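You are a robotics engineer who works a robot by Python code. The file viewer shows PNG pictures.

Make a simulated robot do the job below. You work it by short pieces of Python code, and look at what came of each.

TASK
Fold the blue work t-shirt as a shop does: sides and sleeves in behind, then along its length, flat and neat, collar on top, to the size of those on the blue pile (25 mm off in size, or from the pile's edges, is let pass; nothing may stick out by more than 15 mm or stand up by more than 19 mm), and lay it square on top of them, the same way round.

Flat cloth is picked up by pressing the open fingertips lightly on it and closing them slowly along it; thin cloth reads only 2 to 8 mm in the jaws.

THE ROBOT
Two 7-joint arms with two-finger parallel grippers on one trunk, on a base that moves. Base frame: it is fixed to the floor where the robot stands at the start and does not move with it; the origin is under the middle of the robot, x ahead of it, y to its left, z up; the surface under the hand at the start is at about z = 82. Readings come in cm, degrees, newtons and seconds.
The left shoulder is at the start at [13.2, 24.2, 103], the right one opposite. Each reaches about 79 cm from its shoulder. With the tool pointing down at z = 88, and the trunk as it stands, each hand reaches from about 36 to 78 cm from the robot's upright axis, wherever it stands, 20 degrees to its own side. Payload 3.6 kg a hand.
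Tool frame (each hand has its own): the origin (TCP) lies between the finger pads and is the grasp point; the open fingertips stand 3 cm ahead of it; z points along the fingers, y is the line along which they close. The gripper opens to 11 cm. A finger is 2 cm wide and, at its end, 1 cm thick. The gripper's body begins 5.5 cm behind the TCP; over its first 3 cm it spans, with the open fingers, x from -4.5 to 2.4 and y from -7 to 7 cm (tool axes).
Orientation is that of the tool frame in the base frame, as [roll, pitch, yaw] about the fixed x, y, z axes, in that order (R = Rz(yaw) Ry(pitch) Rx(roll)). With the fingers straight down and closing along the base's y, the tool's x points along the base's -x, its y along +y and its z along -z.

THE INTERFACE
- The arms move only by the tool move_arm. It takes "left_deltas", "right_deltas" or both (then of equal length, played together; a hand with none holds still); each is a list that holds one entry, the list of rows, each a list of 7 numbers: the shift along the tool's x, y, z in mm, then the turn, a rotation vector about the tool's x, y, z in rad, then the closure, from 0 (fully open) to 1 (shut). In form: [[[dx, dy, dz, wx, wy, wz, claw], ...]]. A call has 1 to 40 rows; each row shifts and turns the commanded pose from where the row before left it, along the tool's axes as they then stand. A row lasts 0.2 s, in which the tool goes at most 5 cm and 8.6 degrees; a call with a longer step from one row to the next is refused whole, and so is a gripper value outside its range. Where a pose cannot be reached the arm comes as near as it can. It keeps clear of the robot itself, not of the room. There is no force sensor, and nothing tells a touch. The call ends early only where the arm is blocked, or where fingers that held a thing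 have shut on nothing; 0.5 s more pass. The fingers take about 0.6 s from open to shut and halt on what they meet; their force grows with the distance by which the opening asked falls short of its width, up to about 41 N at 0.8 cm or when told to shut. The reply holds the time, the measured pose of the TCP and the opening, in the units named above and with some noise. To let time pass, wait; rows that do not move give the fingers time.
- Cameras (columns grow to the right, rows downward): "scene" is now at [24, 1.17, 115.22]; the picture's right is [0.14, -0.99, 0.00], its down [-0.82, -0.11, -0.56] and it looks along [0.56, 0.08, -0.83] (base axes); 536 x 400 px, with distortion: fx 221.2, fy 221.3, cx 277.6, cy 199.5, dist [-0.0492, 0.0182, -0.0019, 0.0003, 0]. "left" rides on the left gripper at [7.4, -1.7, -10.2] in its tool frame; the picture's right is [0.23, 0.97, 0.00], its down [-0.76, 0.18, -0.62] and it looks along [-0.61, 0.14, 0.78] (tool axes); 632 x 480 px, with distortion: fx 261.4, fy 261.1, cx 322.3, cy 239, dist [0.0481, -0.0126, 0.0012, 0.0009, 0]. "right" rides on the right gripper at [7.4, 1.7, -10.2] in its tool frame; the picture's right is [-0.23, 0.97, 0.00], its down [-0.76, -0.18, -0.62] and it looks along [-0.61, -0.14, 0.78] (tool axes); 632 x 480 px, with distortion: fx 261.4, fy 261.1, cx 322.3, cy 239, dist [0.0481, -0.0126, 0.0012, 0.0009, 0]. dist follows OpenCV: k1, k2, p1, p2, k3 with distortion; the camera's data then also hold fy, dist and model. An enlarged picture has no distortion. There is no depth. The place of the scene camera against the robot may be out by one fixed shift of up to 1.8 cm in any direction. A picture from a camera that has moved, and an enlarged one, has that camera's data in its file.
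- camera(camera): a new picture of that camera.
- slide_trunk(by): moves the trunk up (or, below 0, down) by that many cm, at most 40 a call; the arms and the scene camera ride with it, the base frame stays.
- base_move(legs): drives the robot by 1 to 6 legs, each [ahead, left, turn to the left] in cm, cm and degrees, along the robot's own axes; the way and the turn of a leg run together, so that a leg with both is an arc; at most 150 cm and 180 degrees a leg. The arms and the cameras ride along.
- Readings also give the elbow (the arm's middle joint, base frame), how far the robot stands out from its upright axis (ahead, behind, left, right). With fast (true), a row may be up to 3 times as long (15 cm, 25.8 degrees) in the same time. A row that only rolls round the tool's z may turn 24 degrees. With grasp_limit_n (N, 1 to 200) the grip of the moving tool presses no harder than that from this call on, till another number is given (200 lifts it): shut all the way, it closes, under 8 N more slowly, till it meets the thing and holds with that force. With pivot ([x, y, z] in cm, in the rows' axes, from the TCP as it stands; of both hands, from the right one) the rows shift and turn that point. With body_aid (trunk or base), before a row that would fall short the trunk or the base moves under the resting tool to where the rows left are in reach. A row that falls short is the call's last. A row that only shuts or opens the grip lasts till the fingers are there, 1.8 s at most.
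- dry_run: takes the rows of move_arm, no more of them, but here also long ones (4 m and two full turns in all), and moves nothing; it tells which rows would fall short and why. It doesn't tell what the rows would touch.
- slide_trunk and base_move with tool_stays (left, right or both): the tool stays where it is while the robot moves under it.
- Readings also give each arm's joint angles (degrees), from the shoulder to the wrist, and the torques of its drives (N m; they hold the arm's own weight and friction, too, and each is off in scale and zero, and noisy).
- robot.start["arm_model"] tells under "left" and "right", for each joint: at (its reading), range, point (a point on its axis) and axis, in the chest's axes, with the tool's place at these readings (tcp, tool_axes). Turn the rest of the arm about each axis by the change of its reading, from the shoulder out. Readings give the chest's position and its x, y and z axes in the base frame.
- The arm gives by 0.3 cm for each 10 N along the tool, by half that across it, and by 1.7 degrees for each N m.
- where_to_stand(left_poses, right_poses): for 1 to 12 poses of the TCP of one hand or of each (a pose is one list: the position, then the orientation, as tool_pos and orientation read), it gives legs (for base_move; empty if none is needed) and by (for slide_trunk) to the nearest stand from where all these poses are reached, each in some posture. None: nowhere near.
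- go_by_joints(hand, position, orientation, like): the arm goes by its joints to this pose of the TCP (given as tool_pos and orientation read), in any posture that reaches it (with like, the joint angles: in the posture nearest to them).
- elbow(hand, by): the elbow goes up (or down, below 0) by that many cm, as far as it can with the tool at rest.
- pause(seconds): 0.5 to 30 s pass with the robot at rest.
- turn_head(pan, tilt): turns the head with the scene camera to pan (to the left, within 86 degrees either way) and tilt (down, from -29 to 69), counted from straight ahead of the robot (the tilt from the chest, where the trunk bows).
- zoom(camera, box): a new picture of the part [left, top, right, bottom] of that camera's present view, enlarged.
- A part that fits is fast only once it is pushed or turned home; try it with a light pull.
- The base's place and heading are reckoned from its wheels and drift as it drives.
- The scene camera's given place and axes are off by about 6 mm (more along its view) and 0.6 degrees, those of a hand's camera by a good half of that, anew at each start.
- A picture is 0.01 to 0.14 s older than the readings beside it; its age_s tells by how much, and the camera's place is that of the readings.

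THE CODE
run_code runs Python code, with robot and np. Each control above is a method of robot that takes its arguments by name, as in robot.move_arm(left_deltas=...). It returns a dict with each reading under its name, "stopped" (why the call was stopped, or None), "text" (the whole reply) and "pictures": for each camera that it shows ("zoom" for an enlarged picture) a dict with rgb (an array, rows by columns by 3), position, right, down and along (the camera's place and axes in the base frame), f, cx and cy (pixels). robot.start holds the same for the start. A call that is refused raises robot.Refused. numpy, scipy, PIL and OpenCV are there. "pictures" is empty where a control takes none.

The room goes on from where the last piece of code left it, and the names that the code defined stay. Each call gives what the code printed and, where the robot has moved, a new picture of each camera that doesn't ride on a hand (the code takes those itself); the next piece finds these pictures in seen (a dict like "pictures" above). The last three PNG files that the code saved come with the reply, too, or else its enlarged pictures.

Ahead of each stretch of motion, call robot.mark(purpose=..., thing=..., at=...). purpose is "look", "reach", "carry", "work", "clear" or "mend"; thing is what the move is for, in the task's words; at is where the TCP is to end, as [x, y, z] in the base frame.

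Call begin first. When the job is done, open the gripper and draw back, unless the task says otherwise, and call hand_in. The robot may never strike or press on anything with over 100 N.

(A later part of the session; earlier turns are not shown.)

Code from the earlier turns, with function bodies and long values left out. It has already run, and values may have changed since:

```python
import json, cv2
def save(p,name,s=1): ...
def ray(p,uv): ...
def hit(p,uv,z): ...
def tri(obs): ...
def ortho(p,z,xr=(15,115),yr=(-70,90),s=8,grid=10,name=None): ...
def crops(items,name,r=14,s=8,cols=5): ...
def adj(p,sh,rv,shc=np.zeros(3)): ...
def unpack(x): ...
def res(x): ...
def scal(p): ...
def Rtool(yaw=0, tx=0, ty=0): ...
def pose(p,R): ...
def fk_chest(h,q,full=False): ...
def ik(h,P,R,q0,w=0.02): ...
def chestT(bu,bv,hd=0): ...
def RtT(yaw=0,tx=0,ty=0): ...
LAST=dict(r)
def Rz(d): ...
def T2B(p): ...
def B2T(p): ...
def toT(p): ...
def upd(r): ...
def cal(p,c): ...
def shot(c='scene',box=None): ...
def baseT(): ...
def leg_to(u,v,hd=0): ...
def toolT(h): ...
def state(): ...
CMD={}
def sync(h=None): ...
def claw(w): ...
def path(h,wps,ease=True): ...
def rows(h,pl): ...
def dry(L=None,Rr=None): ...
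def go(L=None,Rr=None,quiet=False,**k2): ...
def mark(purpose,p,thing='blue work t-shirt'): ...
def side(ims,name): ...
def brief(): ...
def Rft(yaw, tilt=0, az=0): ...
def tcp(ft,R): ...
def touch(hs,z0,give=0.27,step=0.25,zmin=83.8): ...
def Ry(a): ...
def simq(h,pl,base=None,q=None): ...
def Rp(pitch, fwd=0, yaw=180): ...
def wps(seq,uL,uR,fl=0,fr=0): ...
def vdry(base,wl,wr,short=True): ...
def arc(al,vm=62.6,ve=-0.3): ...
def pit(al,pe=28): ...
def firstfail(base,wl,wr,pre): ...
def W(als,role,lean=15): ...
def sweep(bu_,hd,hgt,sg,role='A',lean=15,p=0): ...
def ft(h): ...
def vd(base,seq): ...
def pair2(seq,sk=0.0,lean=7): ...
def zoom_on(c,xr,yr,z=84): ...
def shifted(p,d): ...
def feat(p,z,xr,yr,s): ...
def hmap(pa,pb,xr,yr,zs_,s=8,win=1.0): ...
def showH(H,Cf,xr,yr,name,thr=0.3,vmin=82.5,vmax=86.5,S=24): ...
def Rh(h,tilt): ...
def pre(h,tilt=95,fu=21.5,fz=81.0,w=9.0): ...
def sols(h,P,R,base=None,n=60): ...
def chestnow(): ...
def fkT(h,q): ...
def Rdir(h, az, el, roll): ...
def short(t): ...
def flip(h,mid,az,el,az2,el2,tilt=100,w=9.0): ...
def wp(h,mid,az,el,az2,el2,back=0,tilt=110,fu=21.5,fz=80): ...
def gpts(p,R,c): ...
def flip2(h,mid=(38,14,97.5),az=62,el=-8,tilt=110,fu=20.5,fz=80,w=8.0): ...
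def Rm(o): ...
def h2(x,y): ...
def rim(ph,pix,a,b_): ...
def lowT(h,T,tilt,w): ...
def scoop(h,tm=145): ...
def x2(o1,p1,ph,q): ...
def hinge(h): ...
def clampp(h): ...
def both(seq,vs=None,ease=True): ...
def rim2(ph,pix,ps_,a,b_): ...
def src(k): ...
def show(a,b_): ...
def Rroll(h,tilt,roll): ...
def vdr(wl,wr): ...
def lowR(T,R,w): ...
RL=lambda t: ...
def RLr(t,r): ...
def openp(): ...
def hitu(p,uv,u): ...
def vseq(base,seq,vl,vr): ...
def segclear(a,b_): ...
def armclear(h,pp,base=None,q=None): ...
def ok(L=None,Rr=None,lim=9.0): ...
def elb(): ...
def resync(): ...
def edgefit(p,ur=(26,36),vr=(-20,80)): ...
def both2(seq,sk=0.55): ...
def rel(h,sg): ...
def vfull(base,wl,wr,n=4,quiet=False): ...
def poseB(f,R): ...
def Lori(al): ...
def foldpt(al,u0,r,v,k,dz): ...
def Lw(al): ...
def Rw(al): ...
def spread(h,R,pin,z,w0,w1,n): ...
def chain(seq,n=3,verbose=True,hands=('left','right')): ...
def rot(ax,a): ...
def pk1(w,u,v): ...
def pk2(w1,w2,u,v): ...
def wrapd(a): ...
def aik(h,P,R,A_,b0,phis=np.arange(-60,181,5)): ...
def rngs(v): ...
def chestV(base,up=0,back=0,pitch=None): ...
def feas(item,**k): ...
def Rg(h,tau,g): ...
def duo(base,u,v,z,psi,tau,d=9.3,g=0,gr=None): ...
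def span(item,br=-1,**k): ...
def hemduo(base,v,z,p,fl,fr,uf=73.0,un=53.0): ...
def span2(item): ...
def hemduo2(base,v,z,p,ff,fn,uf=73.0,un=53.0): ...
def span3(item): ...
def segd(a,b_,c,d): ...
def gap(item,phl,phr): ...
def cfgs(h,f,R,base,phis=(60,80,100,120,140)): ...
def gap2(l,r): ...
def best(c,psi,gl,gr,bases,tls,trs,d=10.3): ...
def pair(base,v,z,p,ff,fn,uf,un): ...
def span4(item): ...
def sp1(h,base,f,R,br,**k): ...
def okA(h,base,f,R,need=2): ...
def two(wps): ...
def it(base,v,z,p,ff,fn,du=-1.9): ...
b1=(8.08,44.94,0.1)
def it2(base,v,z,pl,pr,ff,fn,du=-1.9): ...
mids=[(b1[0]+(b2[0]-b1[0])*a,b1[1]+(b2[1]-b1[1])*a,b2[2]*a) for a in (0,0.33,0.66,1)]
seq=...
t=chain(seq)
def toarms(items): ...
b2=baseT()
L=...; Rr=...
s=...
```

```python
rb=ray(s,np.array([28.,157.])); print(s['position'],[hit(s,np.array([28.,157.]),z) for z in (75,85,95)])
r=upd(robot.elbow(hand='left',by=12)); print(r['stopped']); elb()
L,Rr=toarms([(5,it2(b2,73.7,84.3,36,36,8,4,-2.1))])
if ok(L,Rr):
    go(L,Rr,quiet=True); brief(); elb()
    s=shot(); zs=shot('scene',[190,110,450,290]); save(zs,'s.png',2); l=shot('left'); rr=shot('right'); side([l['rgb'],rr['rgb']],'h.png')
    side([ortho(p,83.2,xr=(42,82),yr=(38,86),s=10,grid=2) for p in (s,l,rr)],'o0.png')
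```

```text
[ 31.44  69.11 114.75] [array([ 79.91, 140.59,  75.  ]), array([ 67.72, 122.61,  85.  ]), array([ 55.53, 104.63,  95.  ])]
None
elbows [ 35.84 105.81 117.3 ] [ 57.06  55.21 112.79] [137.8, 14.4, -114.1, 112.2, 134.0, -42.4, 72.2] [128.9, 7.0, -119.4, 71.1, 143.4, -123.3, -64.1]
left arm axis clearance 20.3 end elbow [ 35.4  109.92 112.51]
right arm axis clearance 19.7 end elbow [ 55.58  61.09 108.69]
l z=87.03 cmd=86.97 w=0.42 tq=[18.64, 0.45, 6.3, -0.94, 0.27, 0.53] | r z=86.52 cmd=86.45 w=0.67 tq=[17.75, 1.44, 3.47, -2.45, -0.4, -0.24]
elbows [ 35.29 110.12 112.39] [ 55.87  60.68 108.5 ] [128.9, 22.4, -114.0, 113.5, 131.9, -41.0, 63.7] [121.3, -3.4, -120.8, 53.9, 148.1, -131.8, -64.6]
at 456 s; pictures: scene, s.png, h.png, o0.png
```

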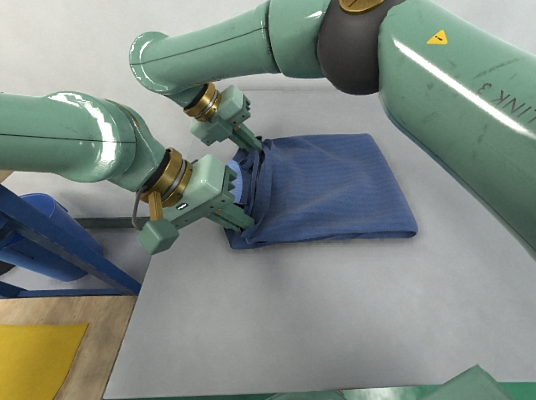

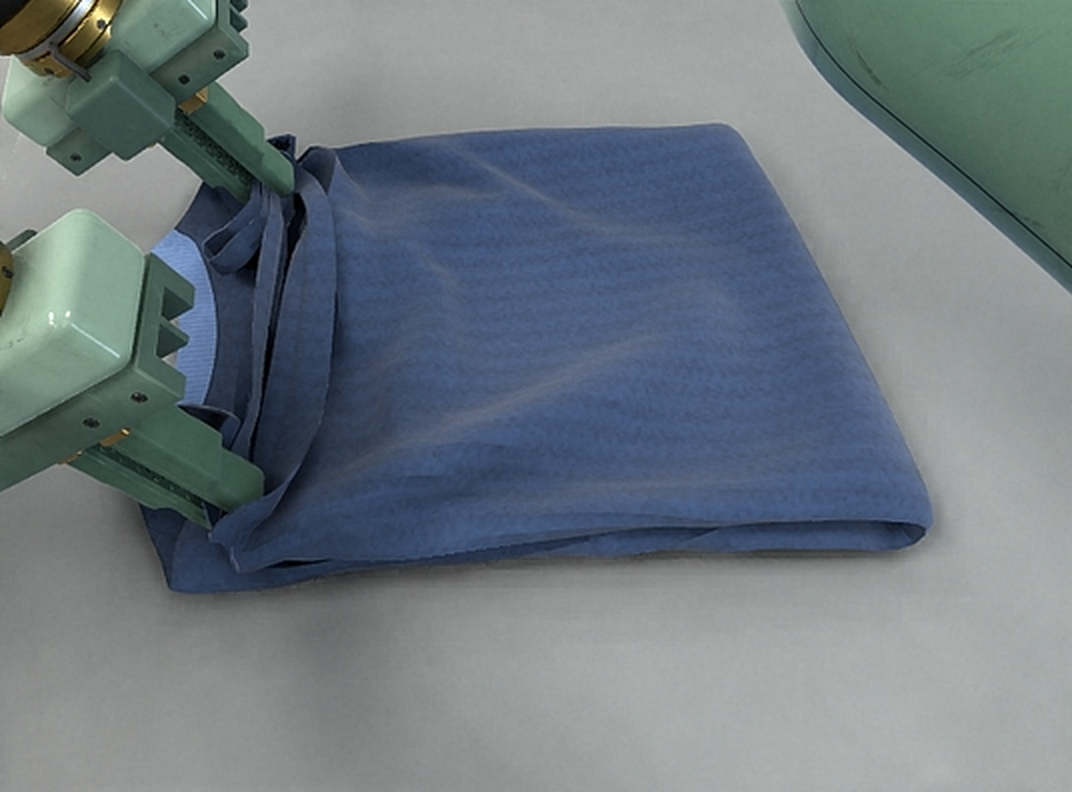

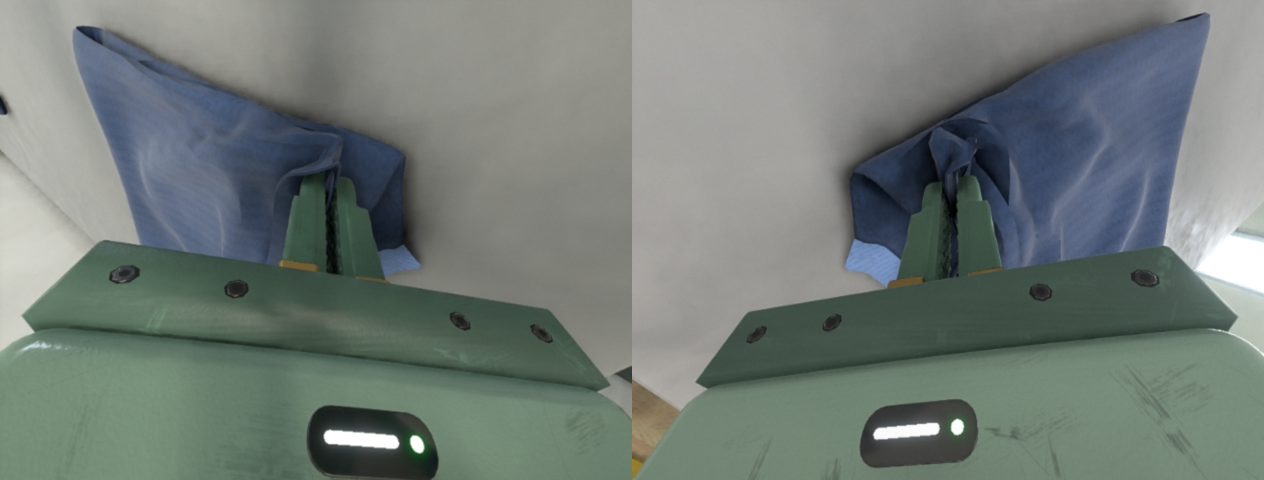

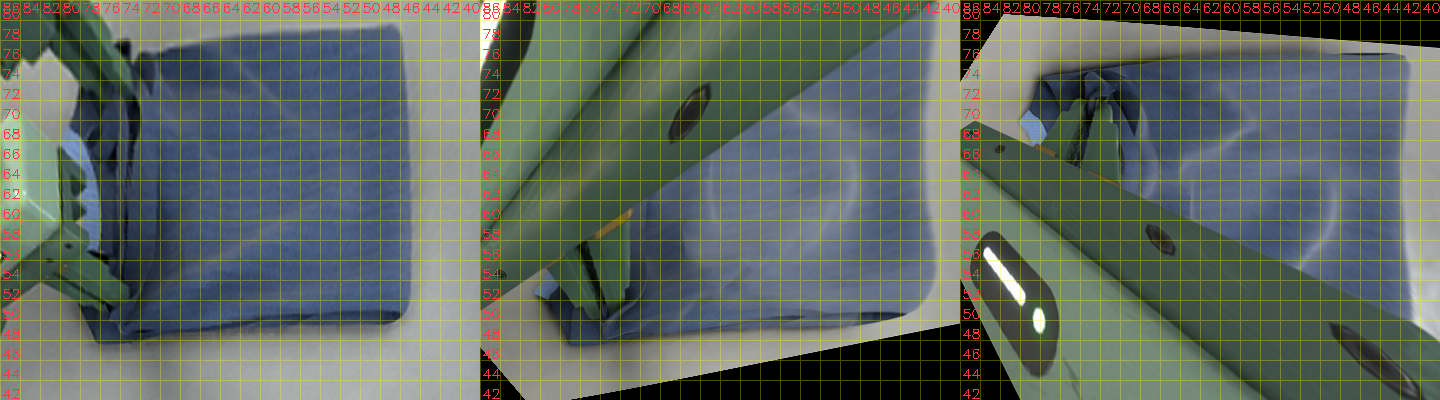

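```python
print(zs['rgb'].shape)
print('near fold',tri([(zs,np.array([464.,262.])),(l,np.array([74.5,31.]))]))
print('far fold',tri([(zs,np.array([366.,66.])),(rr,np.array([577.,15.]))]))
print('near shoulder',tri([(zs,np.array([85.5,295.])),(l,np.array([405.,151.]))]))
for z in (82.5,83,83.5):
    print(z,'fold near',hit(zs,np.array([464.,262.]),z),hit(l,np.array([74.5,31.]),z),'tip near',hit(l,np.array([422.,266.]),z),'tip far',hit(rr,np.array([213.,266.]),z))
```

```text
(396, 536, 3)
near fold (array([50.1 , 46.39, 84.35]), [array([-0.2, -1.6]), array([ 0.4, -1.5])])
far fold (array([76.29, 47.17, 84.87]), [array([ 1. , -2.2]), array([-4.4,  2.9])])
near shoulder (array([48.03, 76.6 , 81.9 ]), [array([-1. ,  2.8]), array([-3.5,  3.4])])
82.5 fold near [51.08 45.06 82.5 ] [51.43 40.77 82.5 ] tip near [53.15 80.69 82.5 ] tip far [69.47 80.09 82.5 ]
83 fold near [50.78 45.43 83.  ] [51.11 42.24 83.  ] tip near [52.77 80.67 83.  ] tip far [69.72 80.1  83.  ]
83.5 fold near [50.47 45.8  83.5 ] [50.79 43.71 83.5 ] tip near [52.39 80.66 83.5 ] tip far [69.98 80.1  83.5 ]
at 456 s; pictures: none, as the robot has not moved
```

```python
def rel(h,yaw,lean):
    p,R,c=CMD[h]; f=ft(h); y=R[:,1]*np.sign(R[2,1])
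    w0=LAST[h+'_gripper_width']; f1=f+y*(2.2-w0)/2
    Ra=Rp(26,lean,yaw); Rb=Rp(4,lean,yaw)
    return path(h,[(3,tcp(f1,R),R,claw(2.2)),(5,tcp(f1+[0,4.6,0.5],Ra),Ra,None),(6,tcp([f[0],74,90],Rb),Rb,claw(1.5))])
L=rel('left',0,3); Rr=rel('right',180,5)
mark('clear',[61,74,93],'hem of the blue work t-shirt')
if ok(L,Rr):
    go(L,Rr,quiet=True); brief(); elb()
    s=shot(); zs=shot('scene',[190,110,450,290]); save(zs,'s.png',2); l=shot('left'); rr=shot('right'); side([l['rgb'],rr['rgb']],'h.png')
    side([ortho(p,83.2,xr=(42,82),yr=(38,86),s=10,grid=2) for p in (s,l,rr)],'o0.png')
```

```text
left arm axis clearance 20.5 end elbow [ 35.22  97.75 123.06]
right arm axis clearance 19.8 end elbow [ 58.57  48.64 112.21]
l z=93.01 cmd=92.99 w=1.62 tq=[16.68, 5.43, 4.91, -2.34, 0.04, 0.36] | r z=93.01 cmd=92.98 w=1.57 tq=[16.51, 0.22, 6.06, -1.68, 0.0, -0.04]
elbows [ 35.97  98.91 121.67] [ 58.65  48.6  111.89] [146.7, 2.6, -111.9, 102.4, 145.9, -72.8, 84.9] [126.4, 20.1, -102.5, 76.4, 137.4, -110.5, -70.1]
at 459 s; pictures: scene, s.png, h.png, o0.png
```

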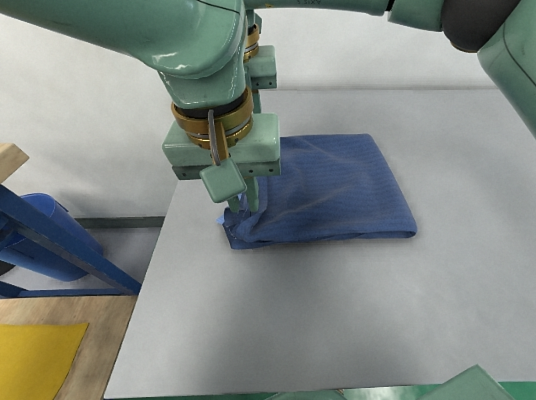

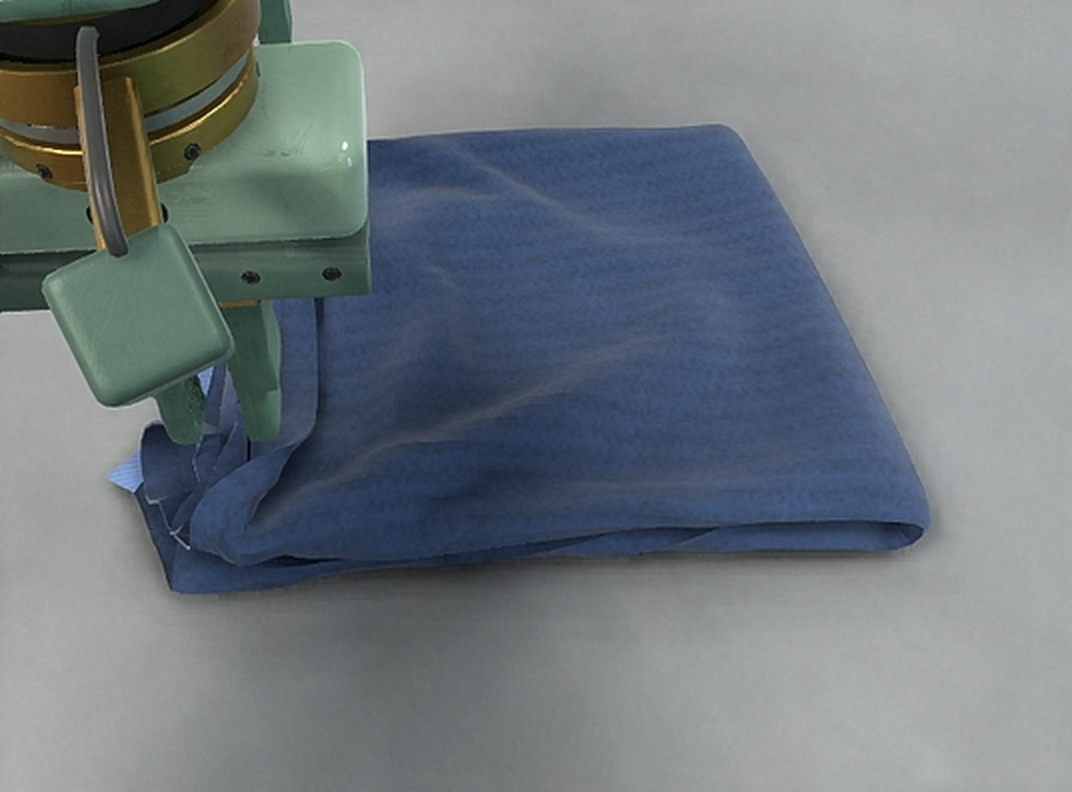

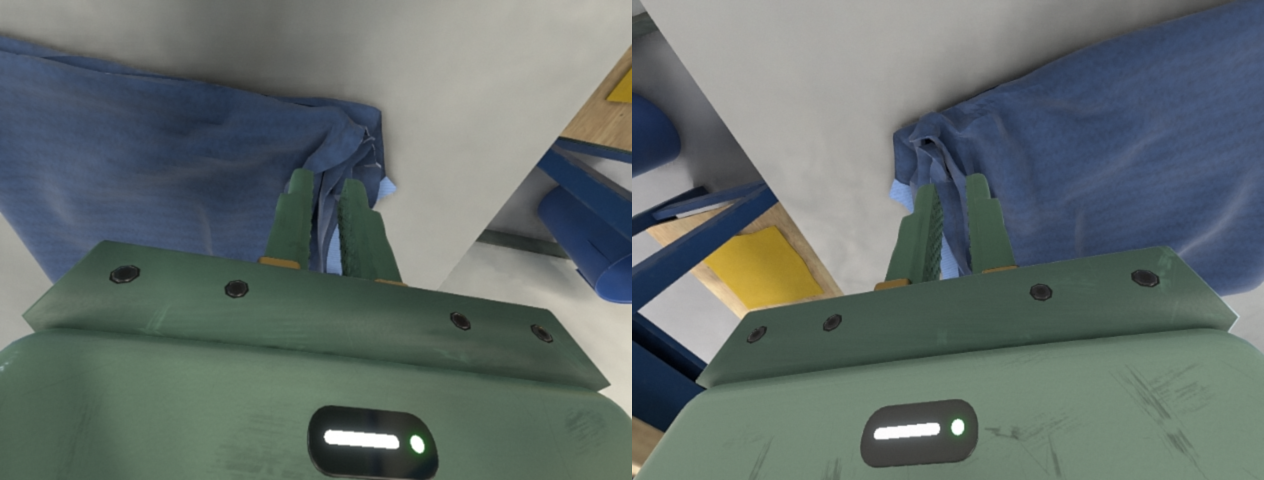

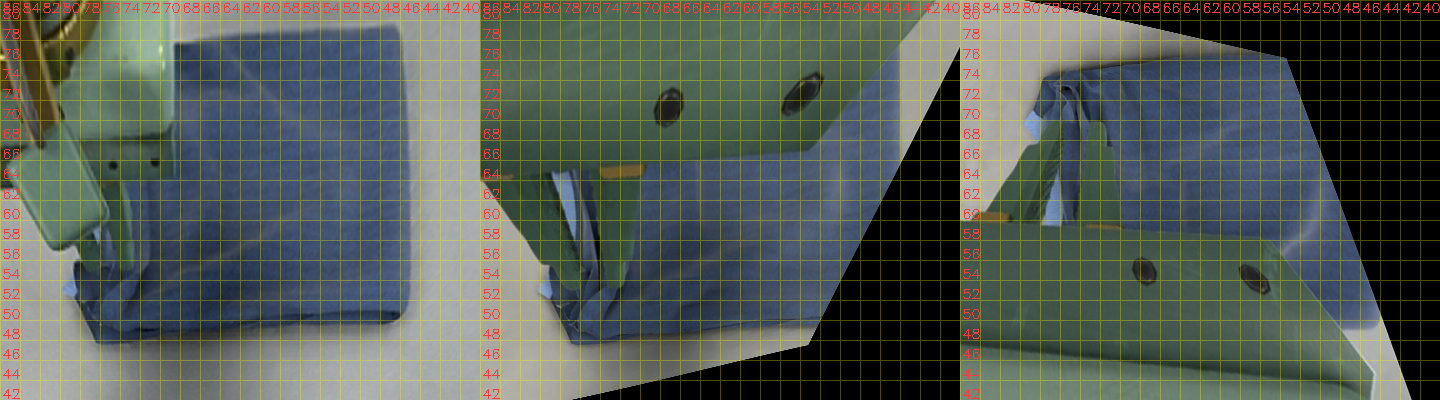

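```python
zl=shot('left',[250,80,430,240]); zr=shot('right',[230,90,410,250]); side([zl['rgb'],zr['rgb']],'h.png')
zs=shot('scene',[210,175,300,260]); save(zs,'s.png',2)
```

```text
at 459 s; pictures: h.png, s.png
```

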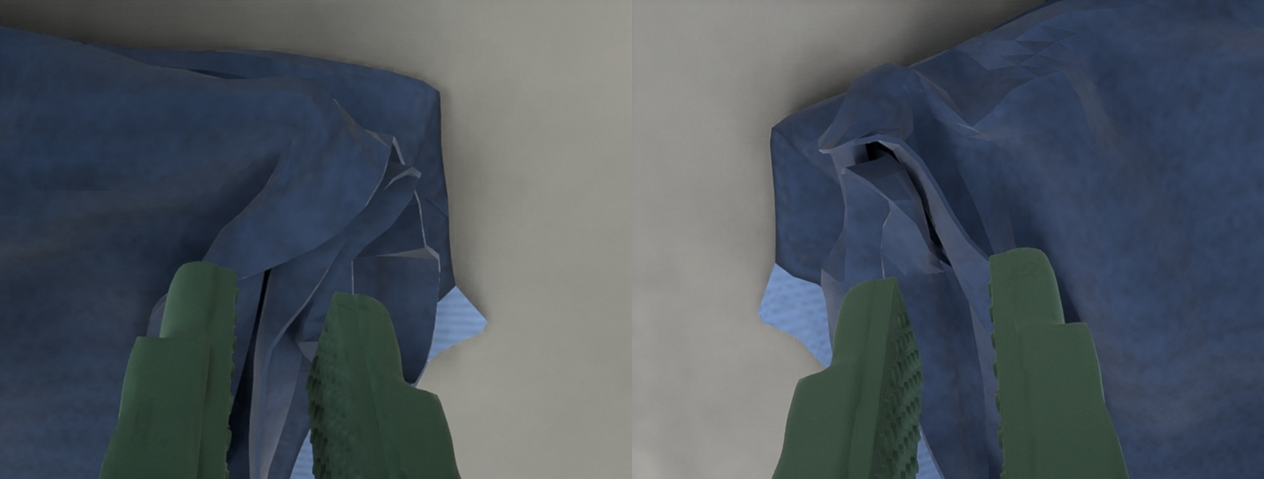

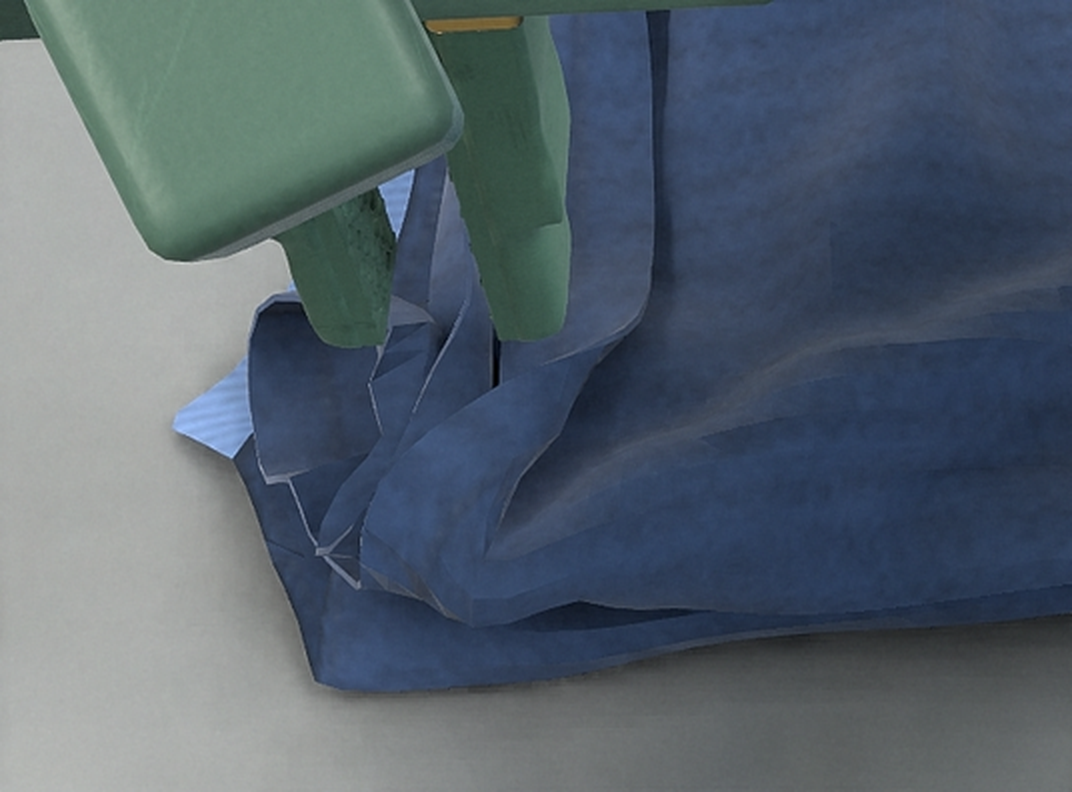

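```python
RA=Rz(12)@Rp(-1.5,1,0); RB=Rz(-10)@Rp(-1.5,1,180)
SPD={'left':(RA,(55.0,66.0)),'right':(RB,(69.6,66.0))}
def pinset(SPD,z0,w1=10.8,n=11,give=0.2,zmin={'left':82.3,'right':81.6},hover=(4,3.5),w0=1.5):
    z=dict(z0); pl={}
    for h,(R,pin) in SPD.items():
        P0,S=spread(h,R,pin,z[h],w0,w1,n); pl[h]=path(h,[(hover[0],P0+[0,0,hover[1]],R,claw(w0)),(3,P0,R,None)])
    full={h:pl[h]+spread(h,SPD[h][0],SPD[h][1],z[h],w0,w1,n)[1] for h in pl}
    assert ok(full.get('left'),full.get('right'))
    go(pl.get('left'),pl.get('right'),quiet=True); brief()
    for i in range(8):
        act=[h for h in SPD if toolT(h)[0][2]-CMD[h][0][2]<give and z[h]-0.2>=zmin[h]]
        if not act: break
        for h in act: z[h]-=0.2
        pl={h:path(h,[(1,spread(h,*SPD[h],z[h],w0,w1,n)[0],None,None)]) for h in act}
        go(pl.get('left'),pl.get('right'),quiet=True); brief()
    print(z); return {h:spread(h,*SPD[h],z[h],w0,w1,n)[1] for h in SPD}
mark('work',[62,72,86],'hem of the blue work t-shirt')
SS=pinset(SPD,{'left':83.3,'right':82.6},hover=(5,4))
l=shot('left',[160,40,560,340]); rr=shot('right',[80,40,480,340]); side([l['rgb'],rr['rgb']],'h.png')
zs=shot('scene',[200,120,340,260]); save(zs,'s.png',2)
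```

```text
left arm axis clearance 23.3 end elbow [ 39.11  92.43 118.71]
right arm axis clearance 21.2 end elbow [ 59.66  44.48 107.62]
l z=86.43 cmd=86.33 w=1.6 tq=[18.03, 5.11, 5.13, -1.41, -0.04, 0.28] | r z=85.69 cmd=85.63 w=1.47 tq=[14.81, 0.44, 5.95, -0.79, 0.11, 0.19]
l z=86.31 cmd=86.13 w=1.49 tq=[16.61, 4.73, 4.77, -1.33, 0.0, 0.22] | r z=85.59 cmd=85.43 w=1.47 tq=[14.14, -0.88, 4.99, -0.77, 0.05, 0.25]
l z=86.23 cmd=85.93 w=1.47 tq=[15.38, 3.84, 4.14, -1.16, -0.02, 0.27] | r z=85.56 cmd=85.23 w=1.47 tq=[12.44, -0.65, 4.95, -1.16, 0.02, 0.23]
{'left': 82.89999999999999, 'right': 82.19999999999999}
at 463 s; pictures: scene, h.png, s.png
```

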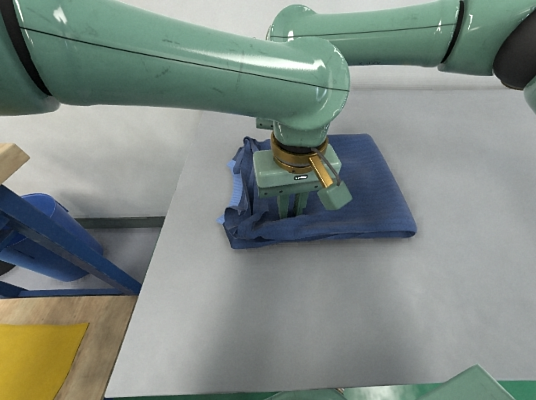

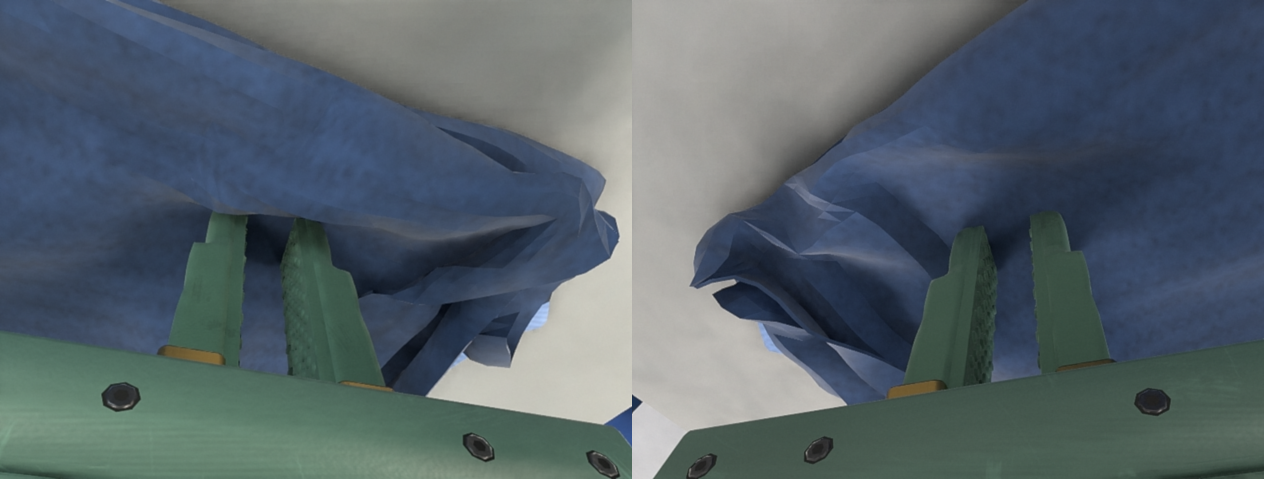

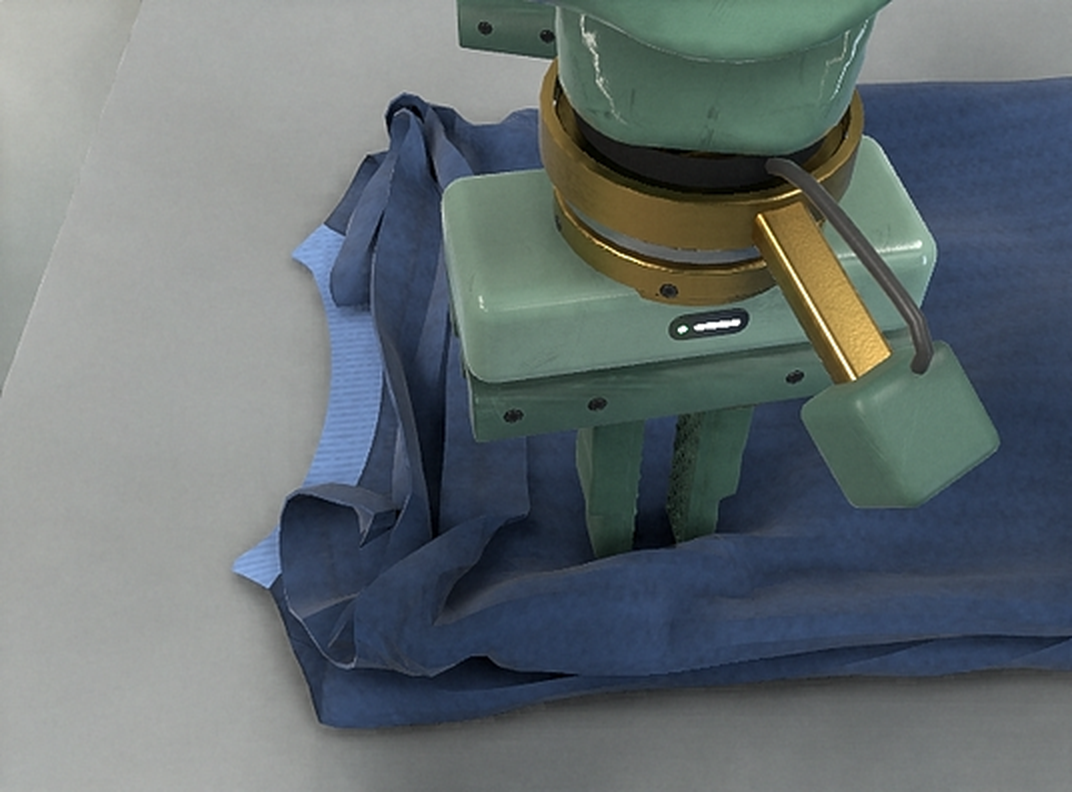

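```python
L,Rr=SS['left'],SS['right']
assert ok(L,Rr); go(L,Rr,quiet=True); brief()
l=shot('left',[160,40,560,340]); rr=shot('right',[80,40,480,340]); side([l['rgb'],rr['rgb']],'h.png')
zs=shot('scene',[200,120,340,260]); save(zs,'s.png',2)
```

```text
left arm axis clearance 22.9 end elbow [ 41.16  95.98 113.25]
right arm axis clearance 21.2 end elbow [ 59.54  44.59 107.77]
l z=86.28 cmd=86.05 w=10.79 tq=[16.65, 3.52, 3.7, -0.94, 0.03, -0.27] | r z=85.61 cmd=85.35 w=10.56 tq=[14.44, -0.68, 4.56, -0.39, 0.14, 0.69]
at 466 s; pictures: scene, h.png, s.png
```

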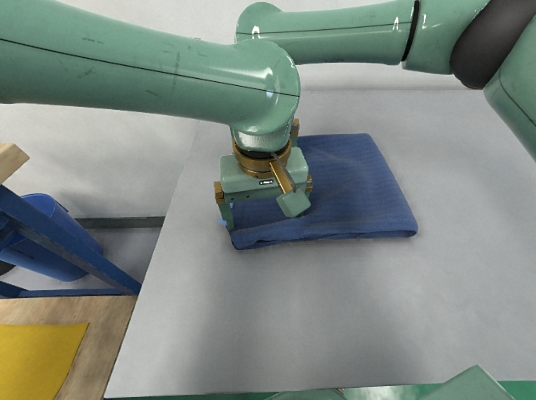

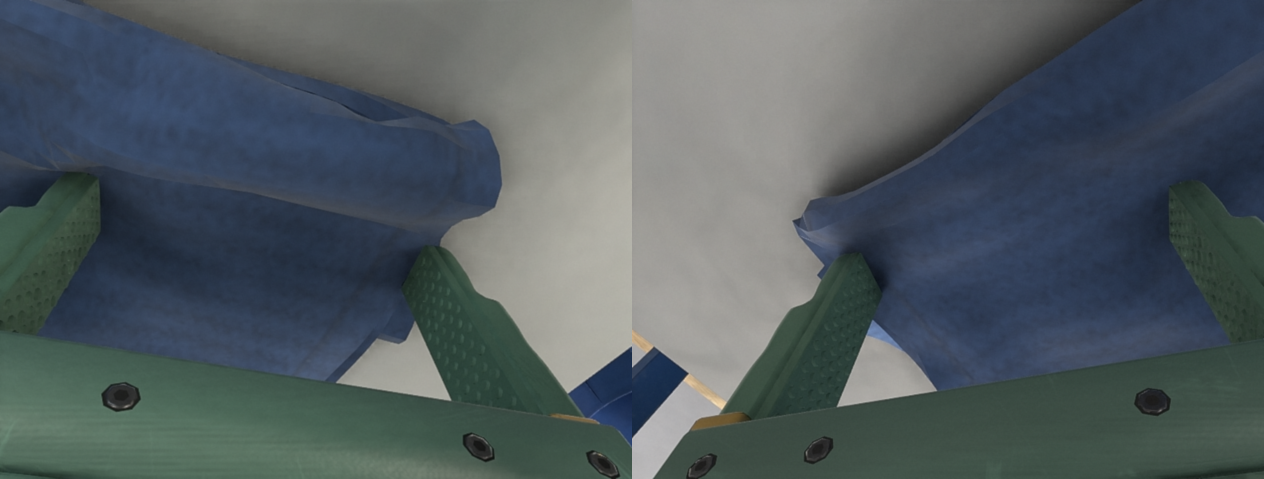

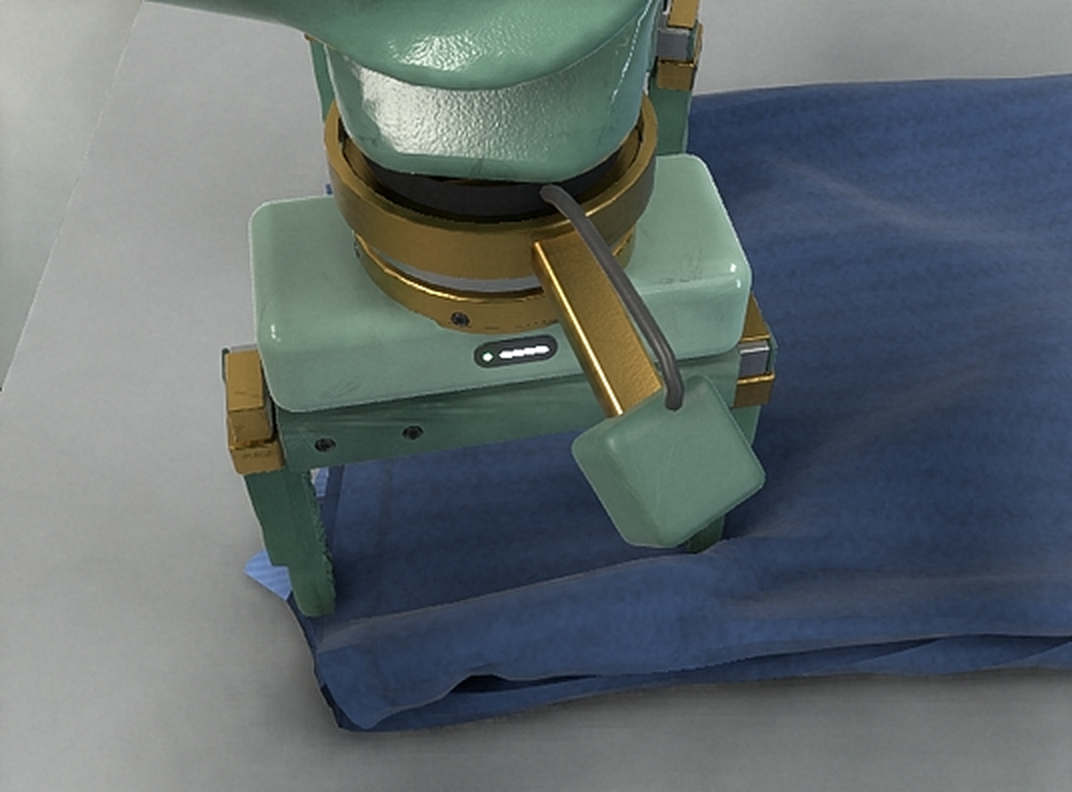

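```python
pl_,pr_=CMD['left'][0],CMD['right'][0]
L=path('left',[(3,pl_+[0,0,4.5],None,None),(14,[60,79,98],Rft(270),claw(10.9))])
Rr=path('right',[(3,pr_+[0,0,4.5],None,None),(14,[62,47,97],Rft(90),claw(10.9))])
mark('clear',[60,79,98],'hem of the blue work t-shirt')
if ok(L,Rr):
    go(L,Rr,quiet=True); elb()
    XR,YR=(44,80),(42,84)
    zs=zoom_on('scene',XR,YR); zl=zoom_on('left',XR,YR); zr=zoom_on('right',XR,YR)
    save(zs,'s.png',2); side([cv2.resize(zl['rgb'],(632,480)),cv2.resize(zr['rgb'],(632,480))],'h.png')
    side([ortho(p,84,xr=XR,yr=YR,s=11,grid=2) for p in (zs,zl,zr)],'o0.png')
```

```text
left arm axis clearance 24.8 end elbow [ 41.36  99.85 109.54]
right arm axis clearance 21.2 end elbow [ 46.69  22.58 113.35]
elbows [ 41.37  99.97 109.62] [ 47.62  22.25 110.49] [119.3, 1.3, -78.6, 73.8, 145.5, -131.0, 12.1] [151.9, 72.3, -114.6, 118.9, 151.9, -122.8, 18.3]
at 470 s; pictures: scene, s.png, h.png, o0.png
```

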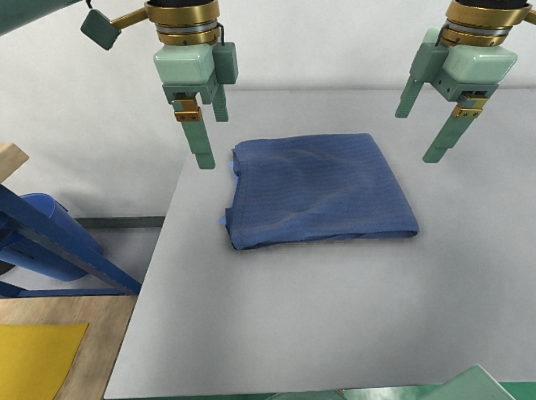

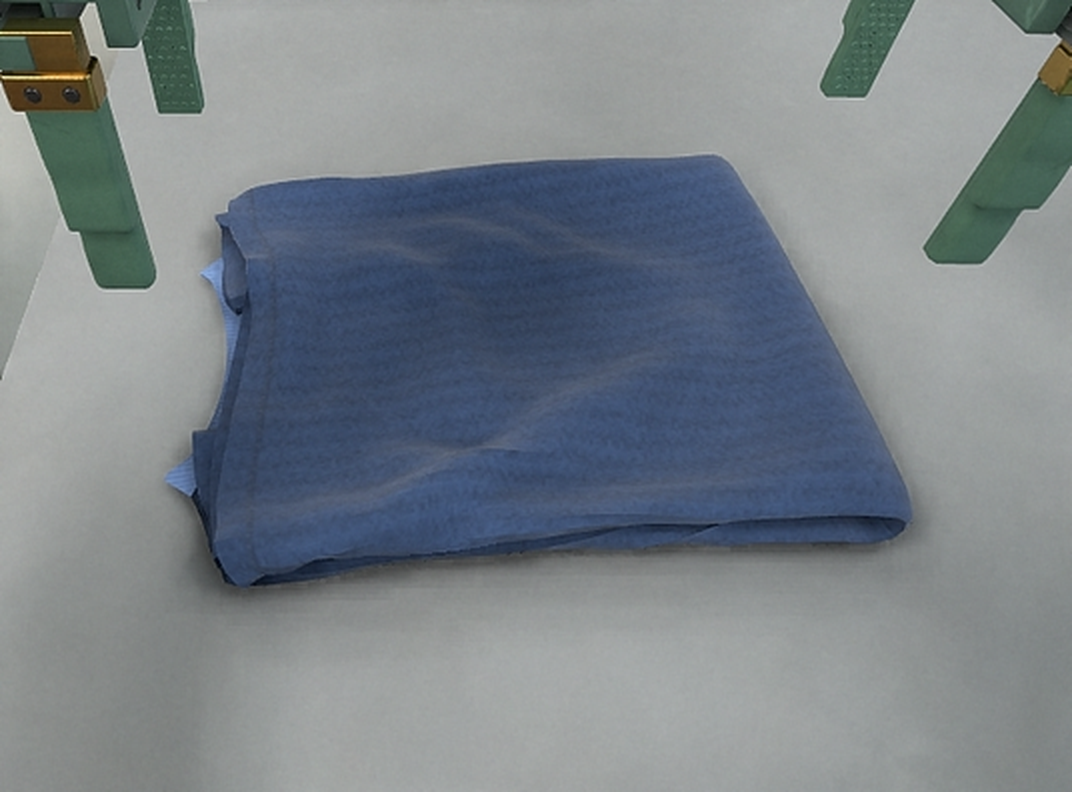

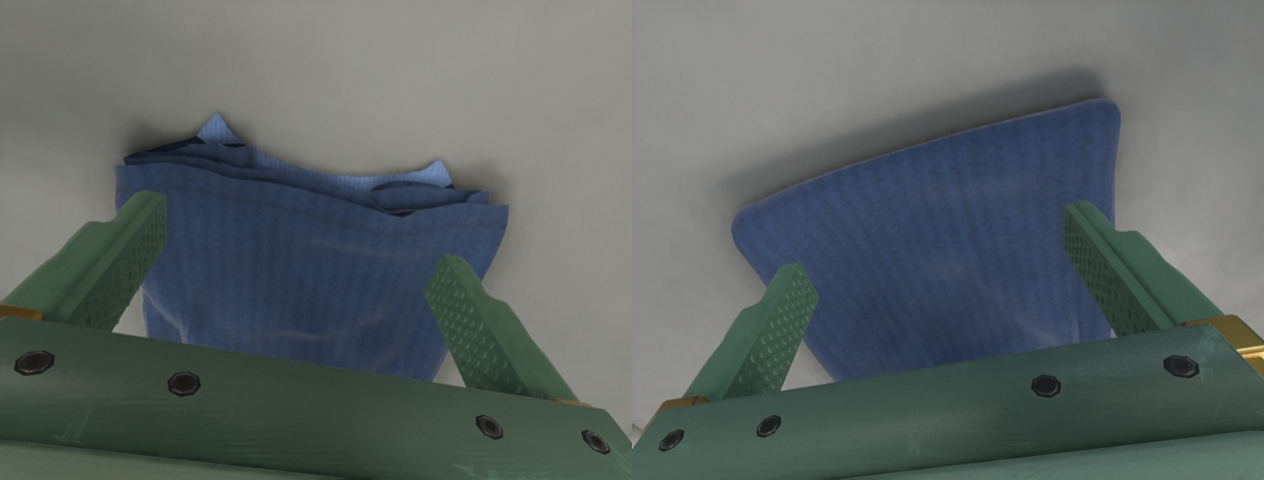

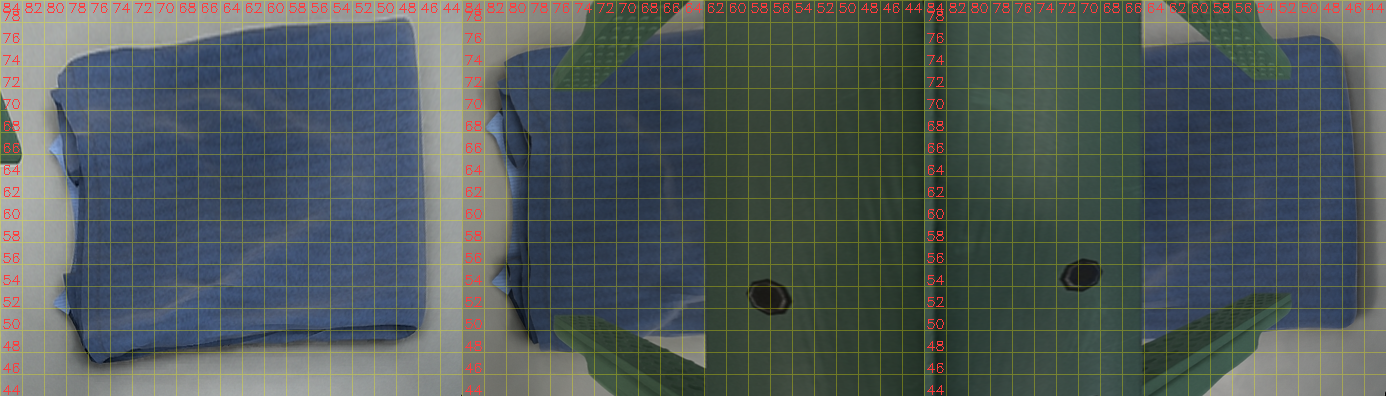

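```python
ZS=np.arange(82,87.6,0.1)
def bestH(pa,pb,XR,YR,ds):
    bb=None
    for d in ds:
        H,Cf=hmap(pa,shifted(pb,d),XR,YR,ZS); m=np.sort(Cf.ravel())[-Cf.size//5:].mean()
        if bb is None or m>bb[0]: bb=(m,H,Cf,d)
    print(bb[0],bb[3]); return bb[1],bb[2]
H1,C1=bestH(zs,zl,XR,YR,[(du,0,0) for du in (-0.9,-0.45,0,0.45,0.9)])
H2,C2=bestH(zs,zr,XR,YR,[(du,0,0) for du in (-0.9,-0.45,0,0.45,0.9)])
H=np.where(C1>C2,H1,H2); Cf=np.maximum(C1,C2); showH(H,Cf,XR,YR,'hm.png')
z2=shot('left',[190,120,450,230]); save(z2,'l.png',2)
z3=shot('scene',[215,195,435,265]); save(z3,'s.png',2)
```

```text
0.5193312 (0.45, 0, 0)
0.5363161 (0.45, 0, 0)
at 470 s; pictures: hm.png, l.png, s.png
```

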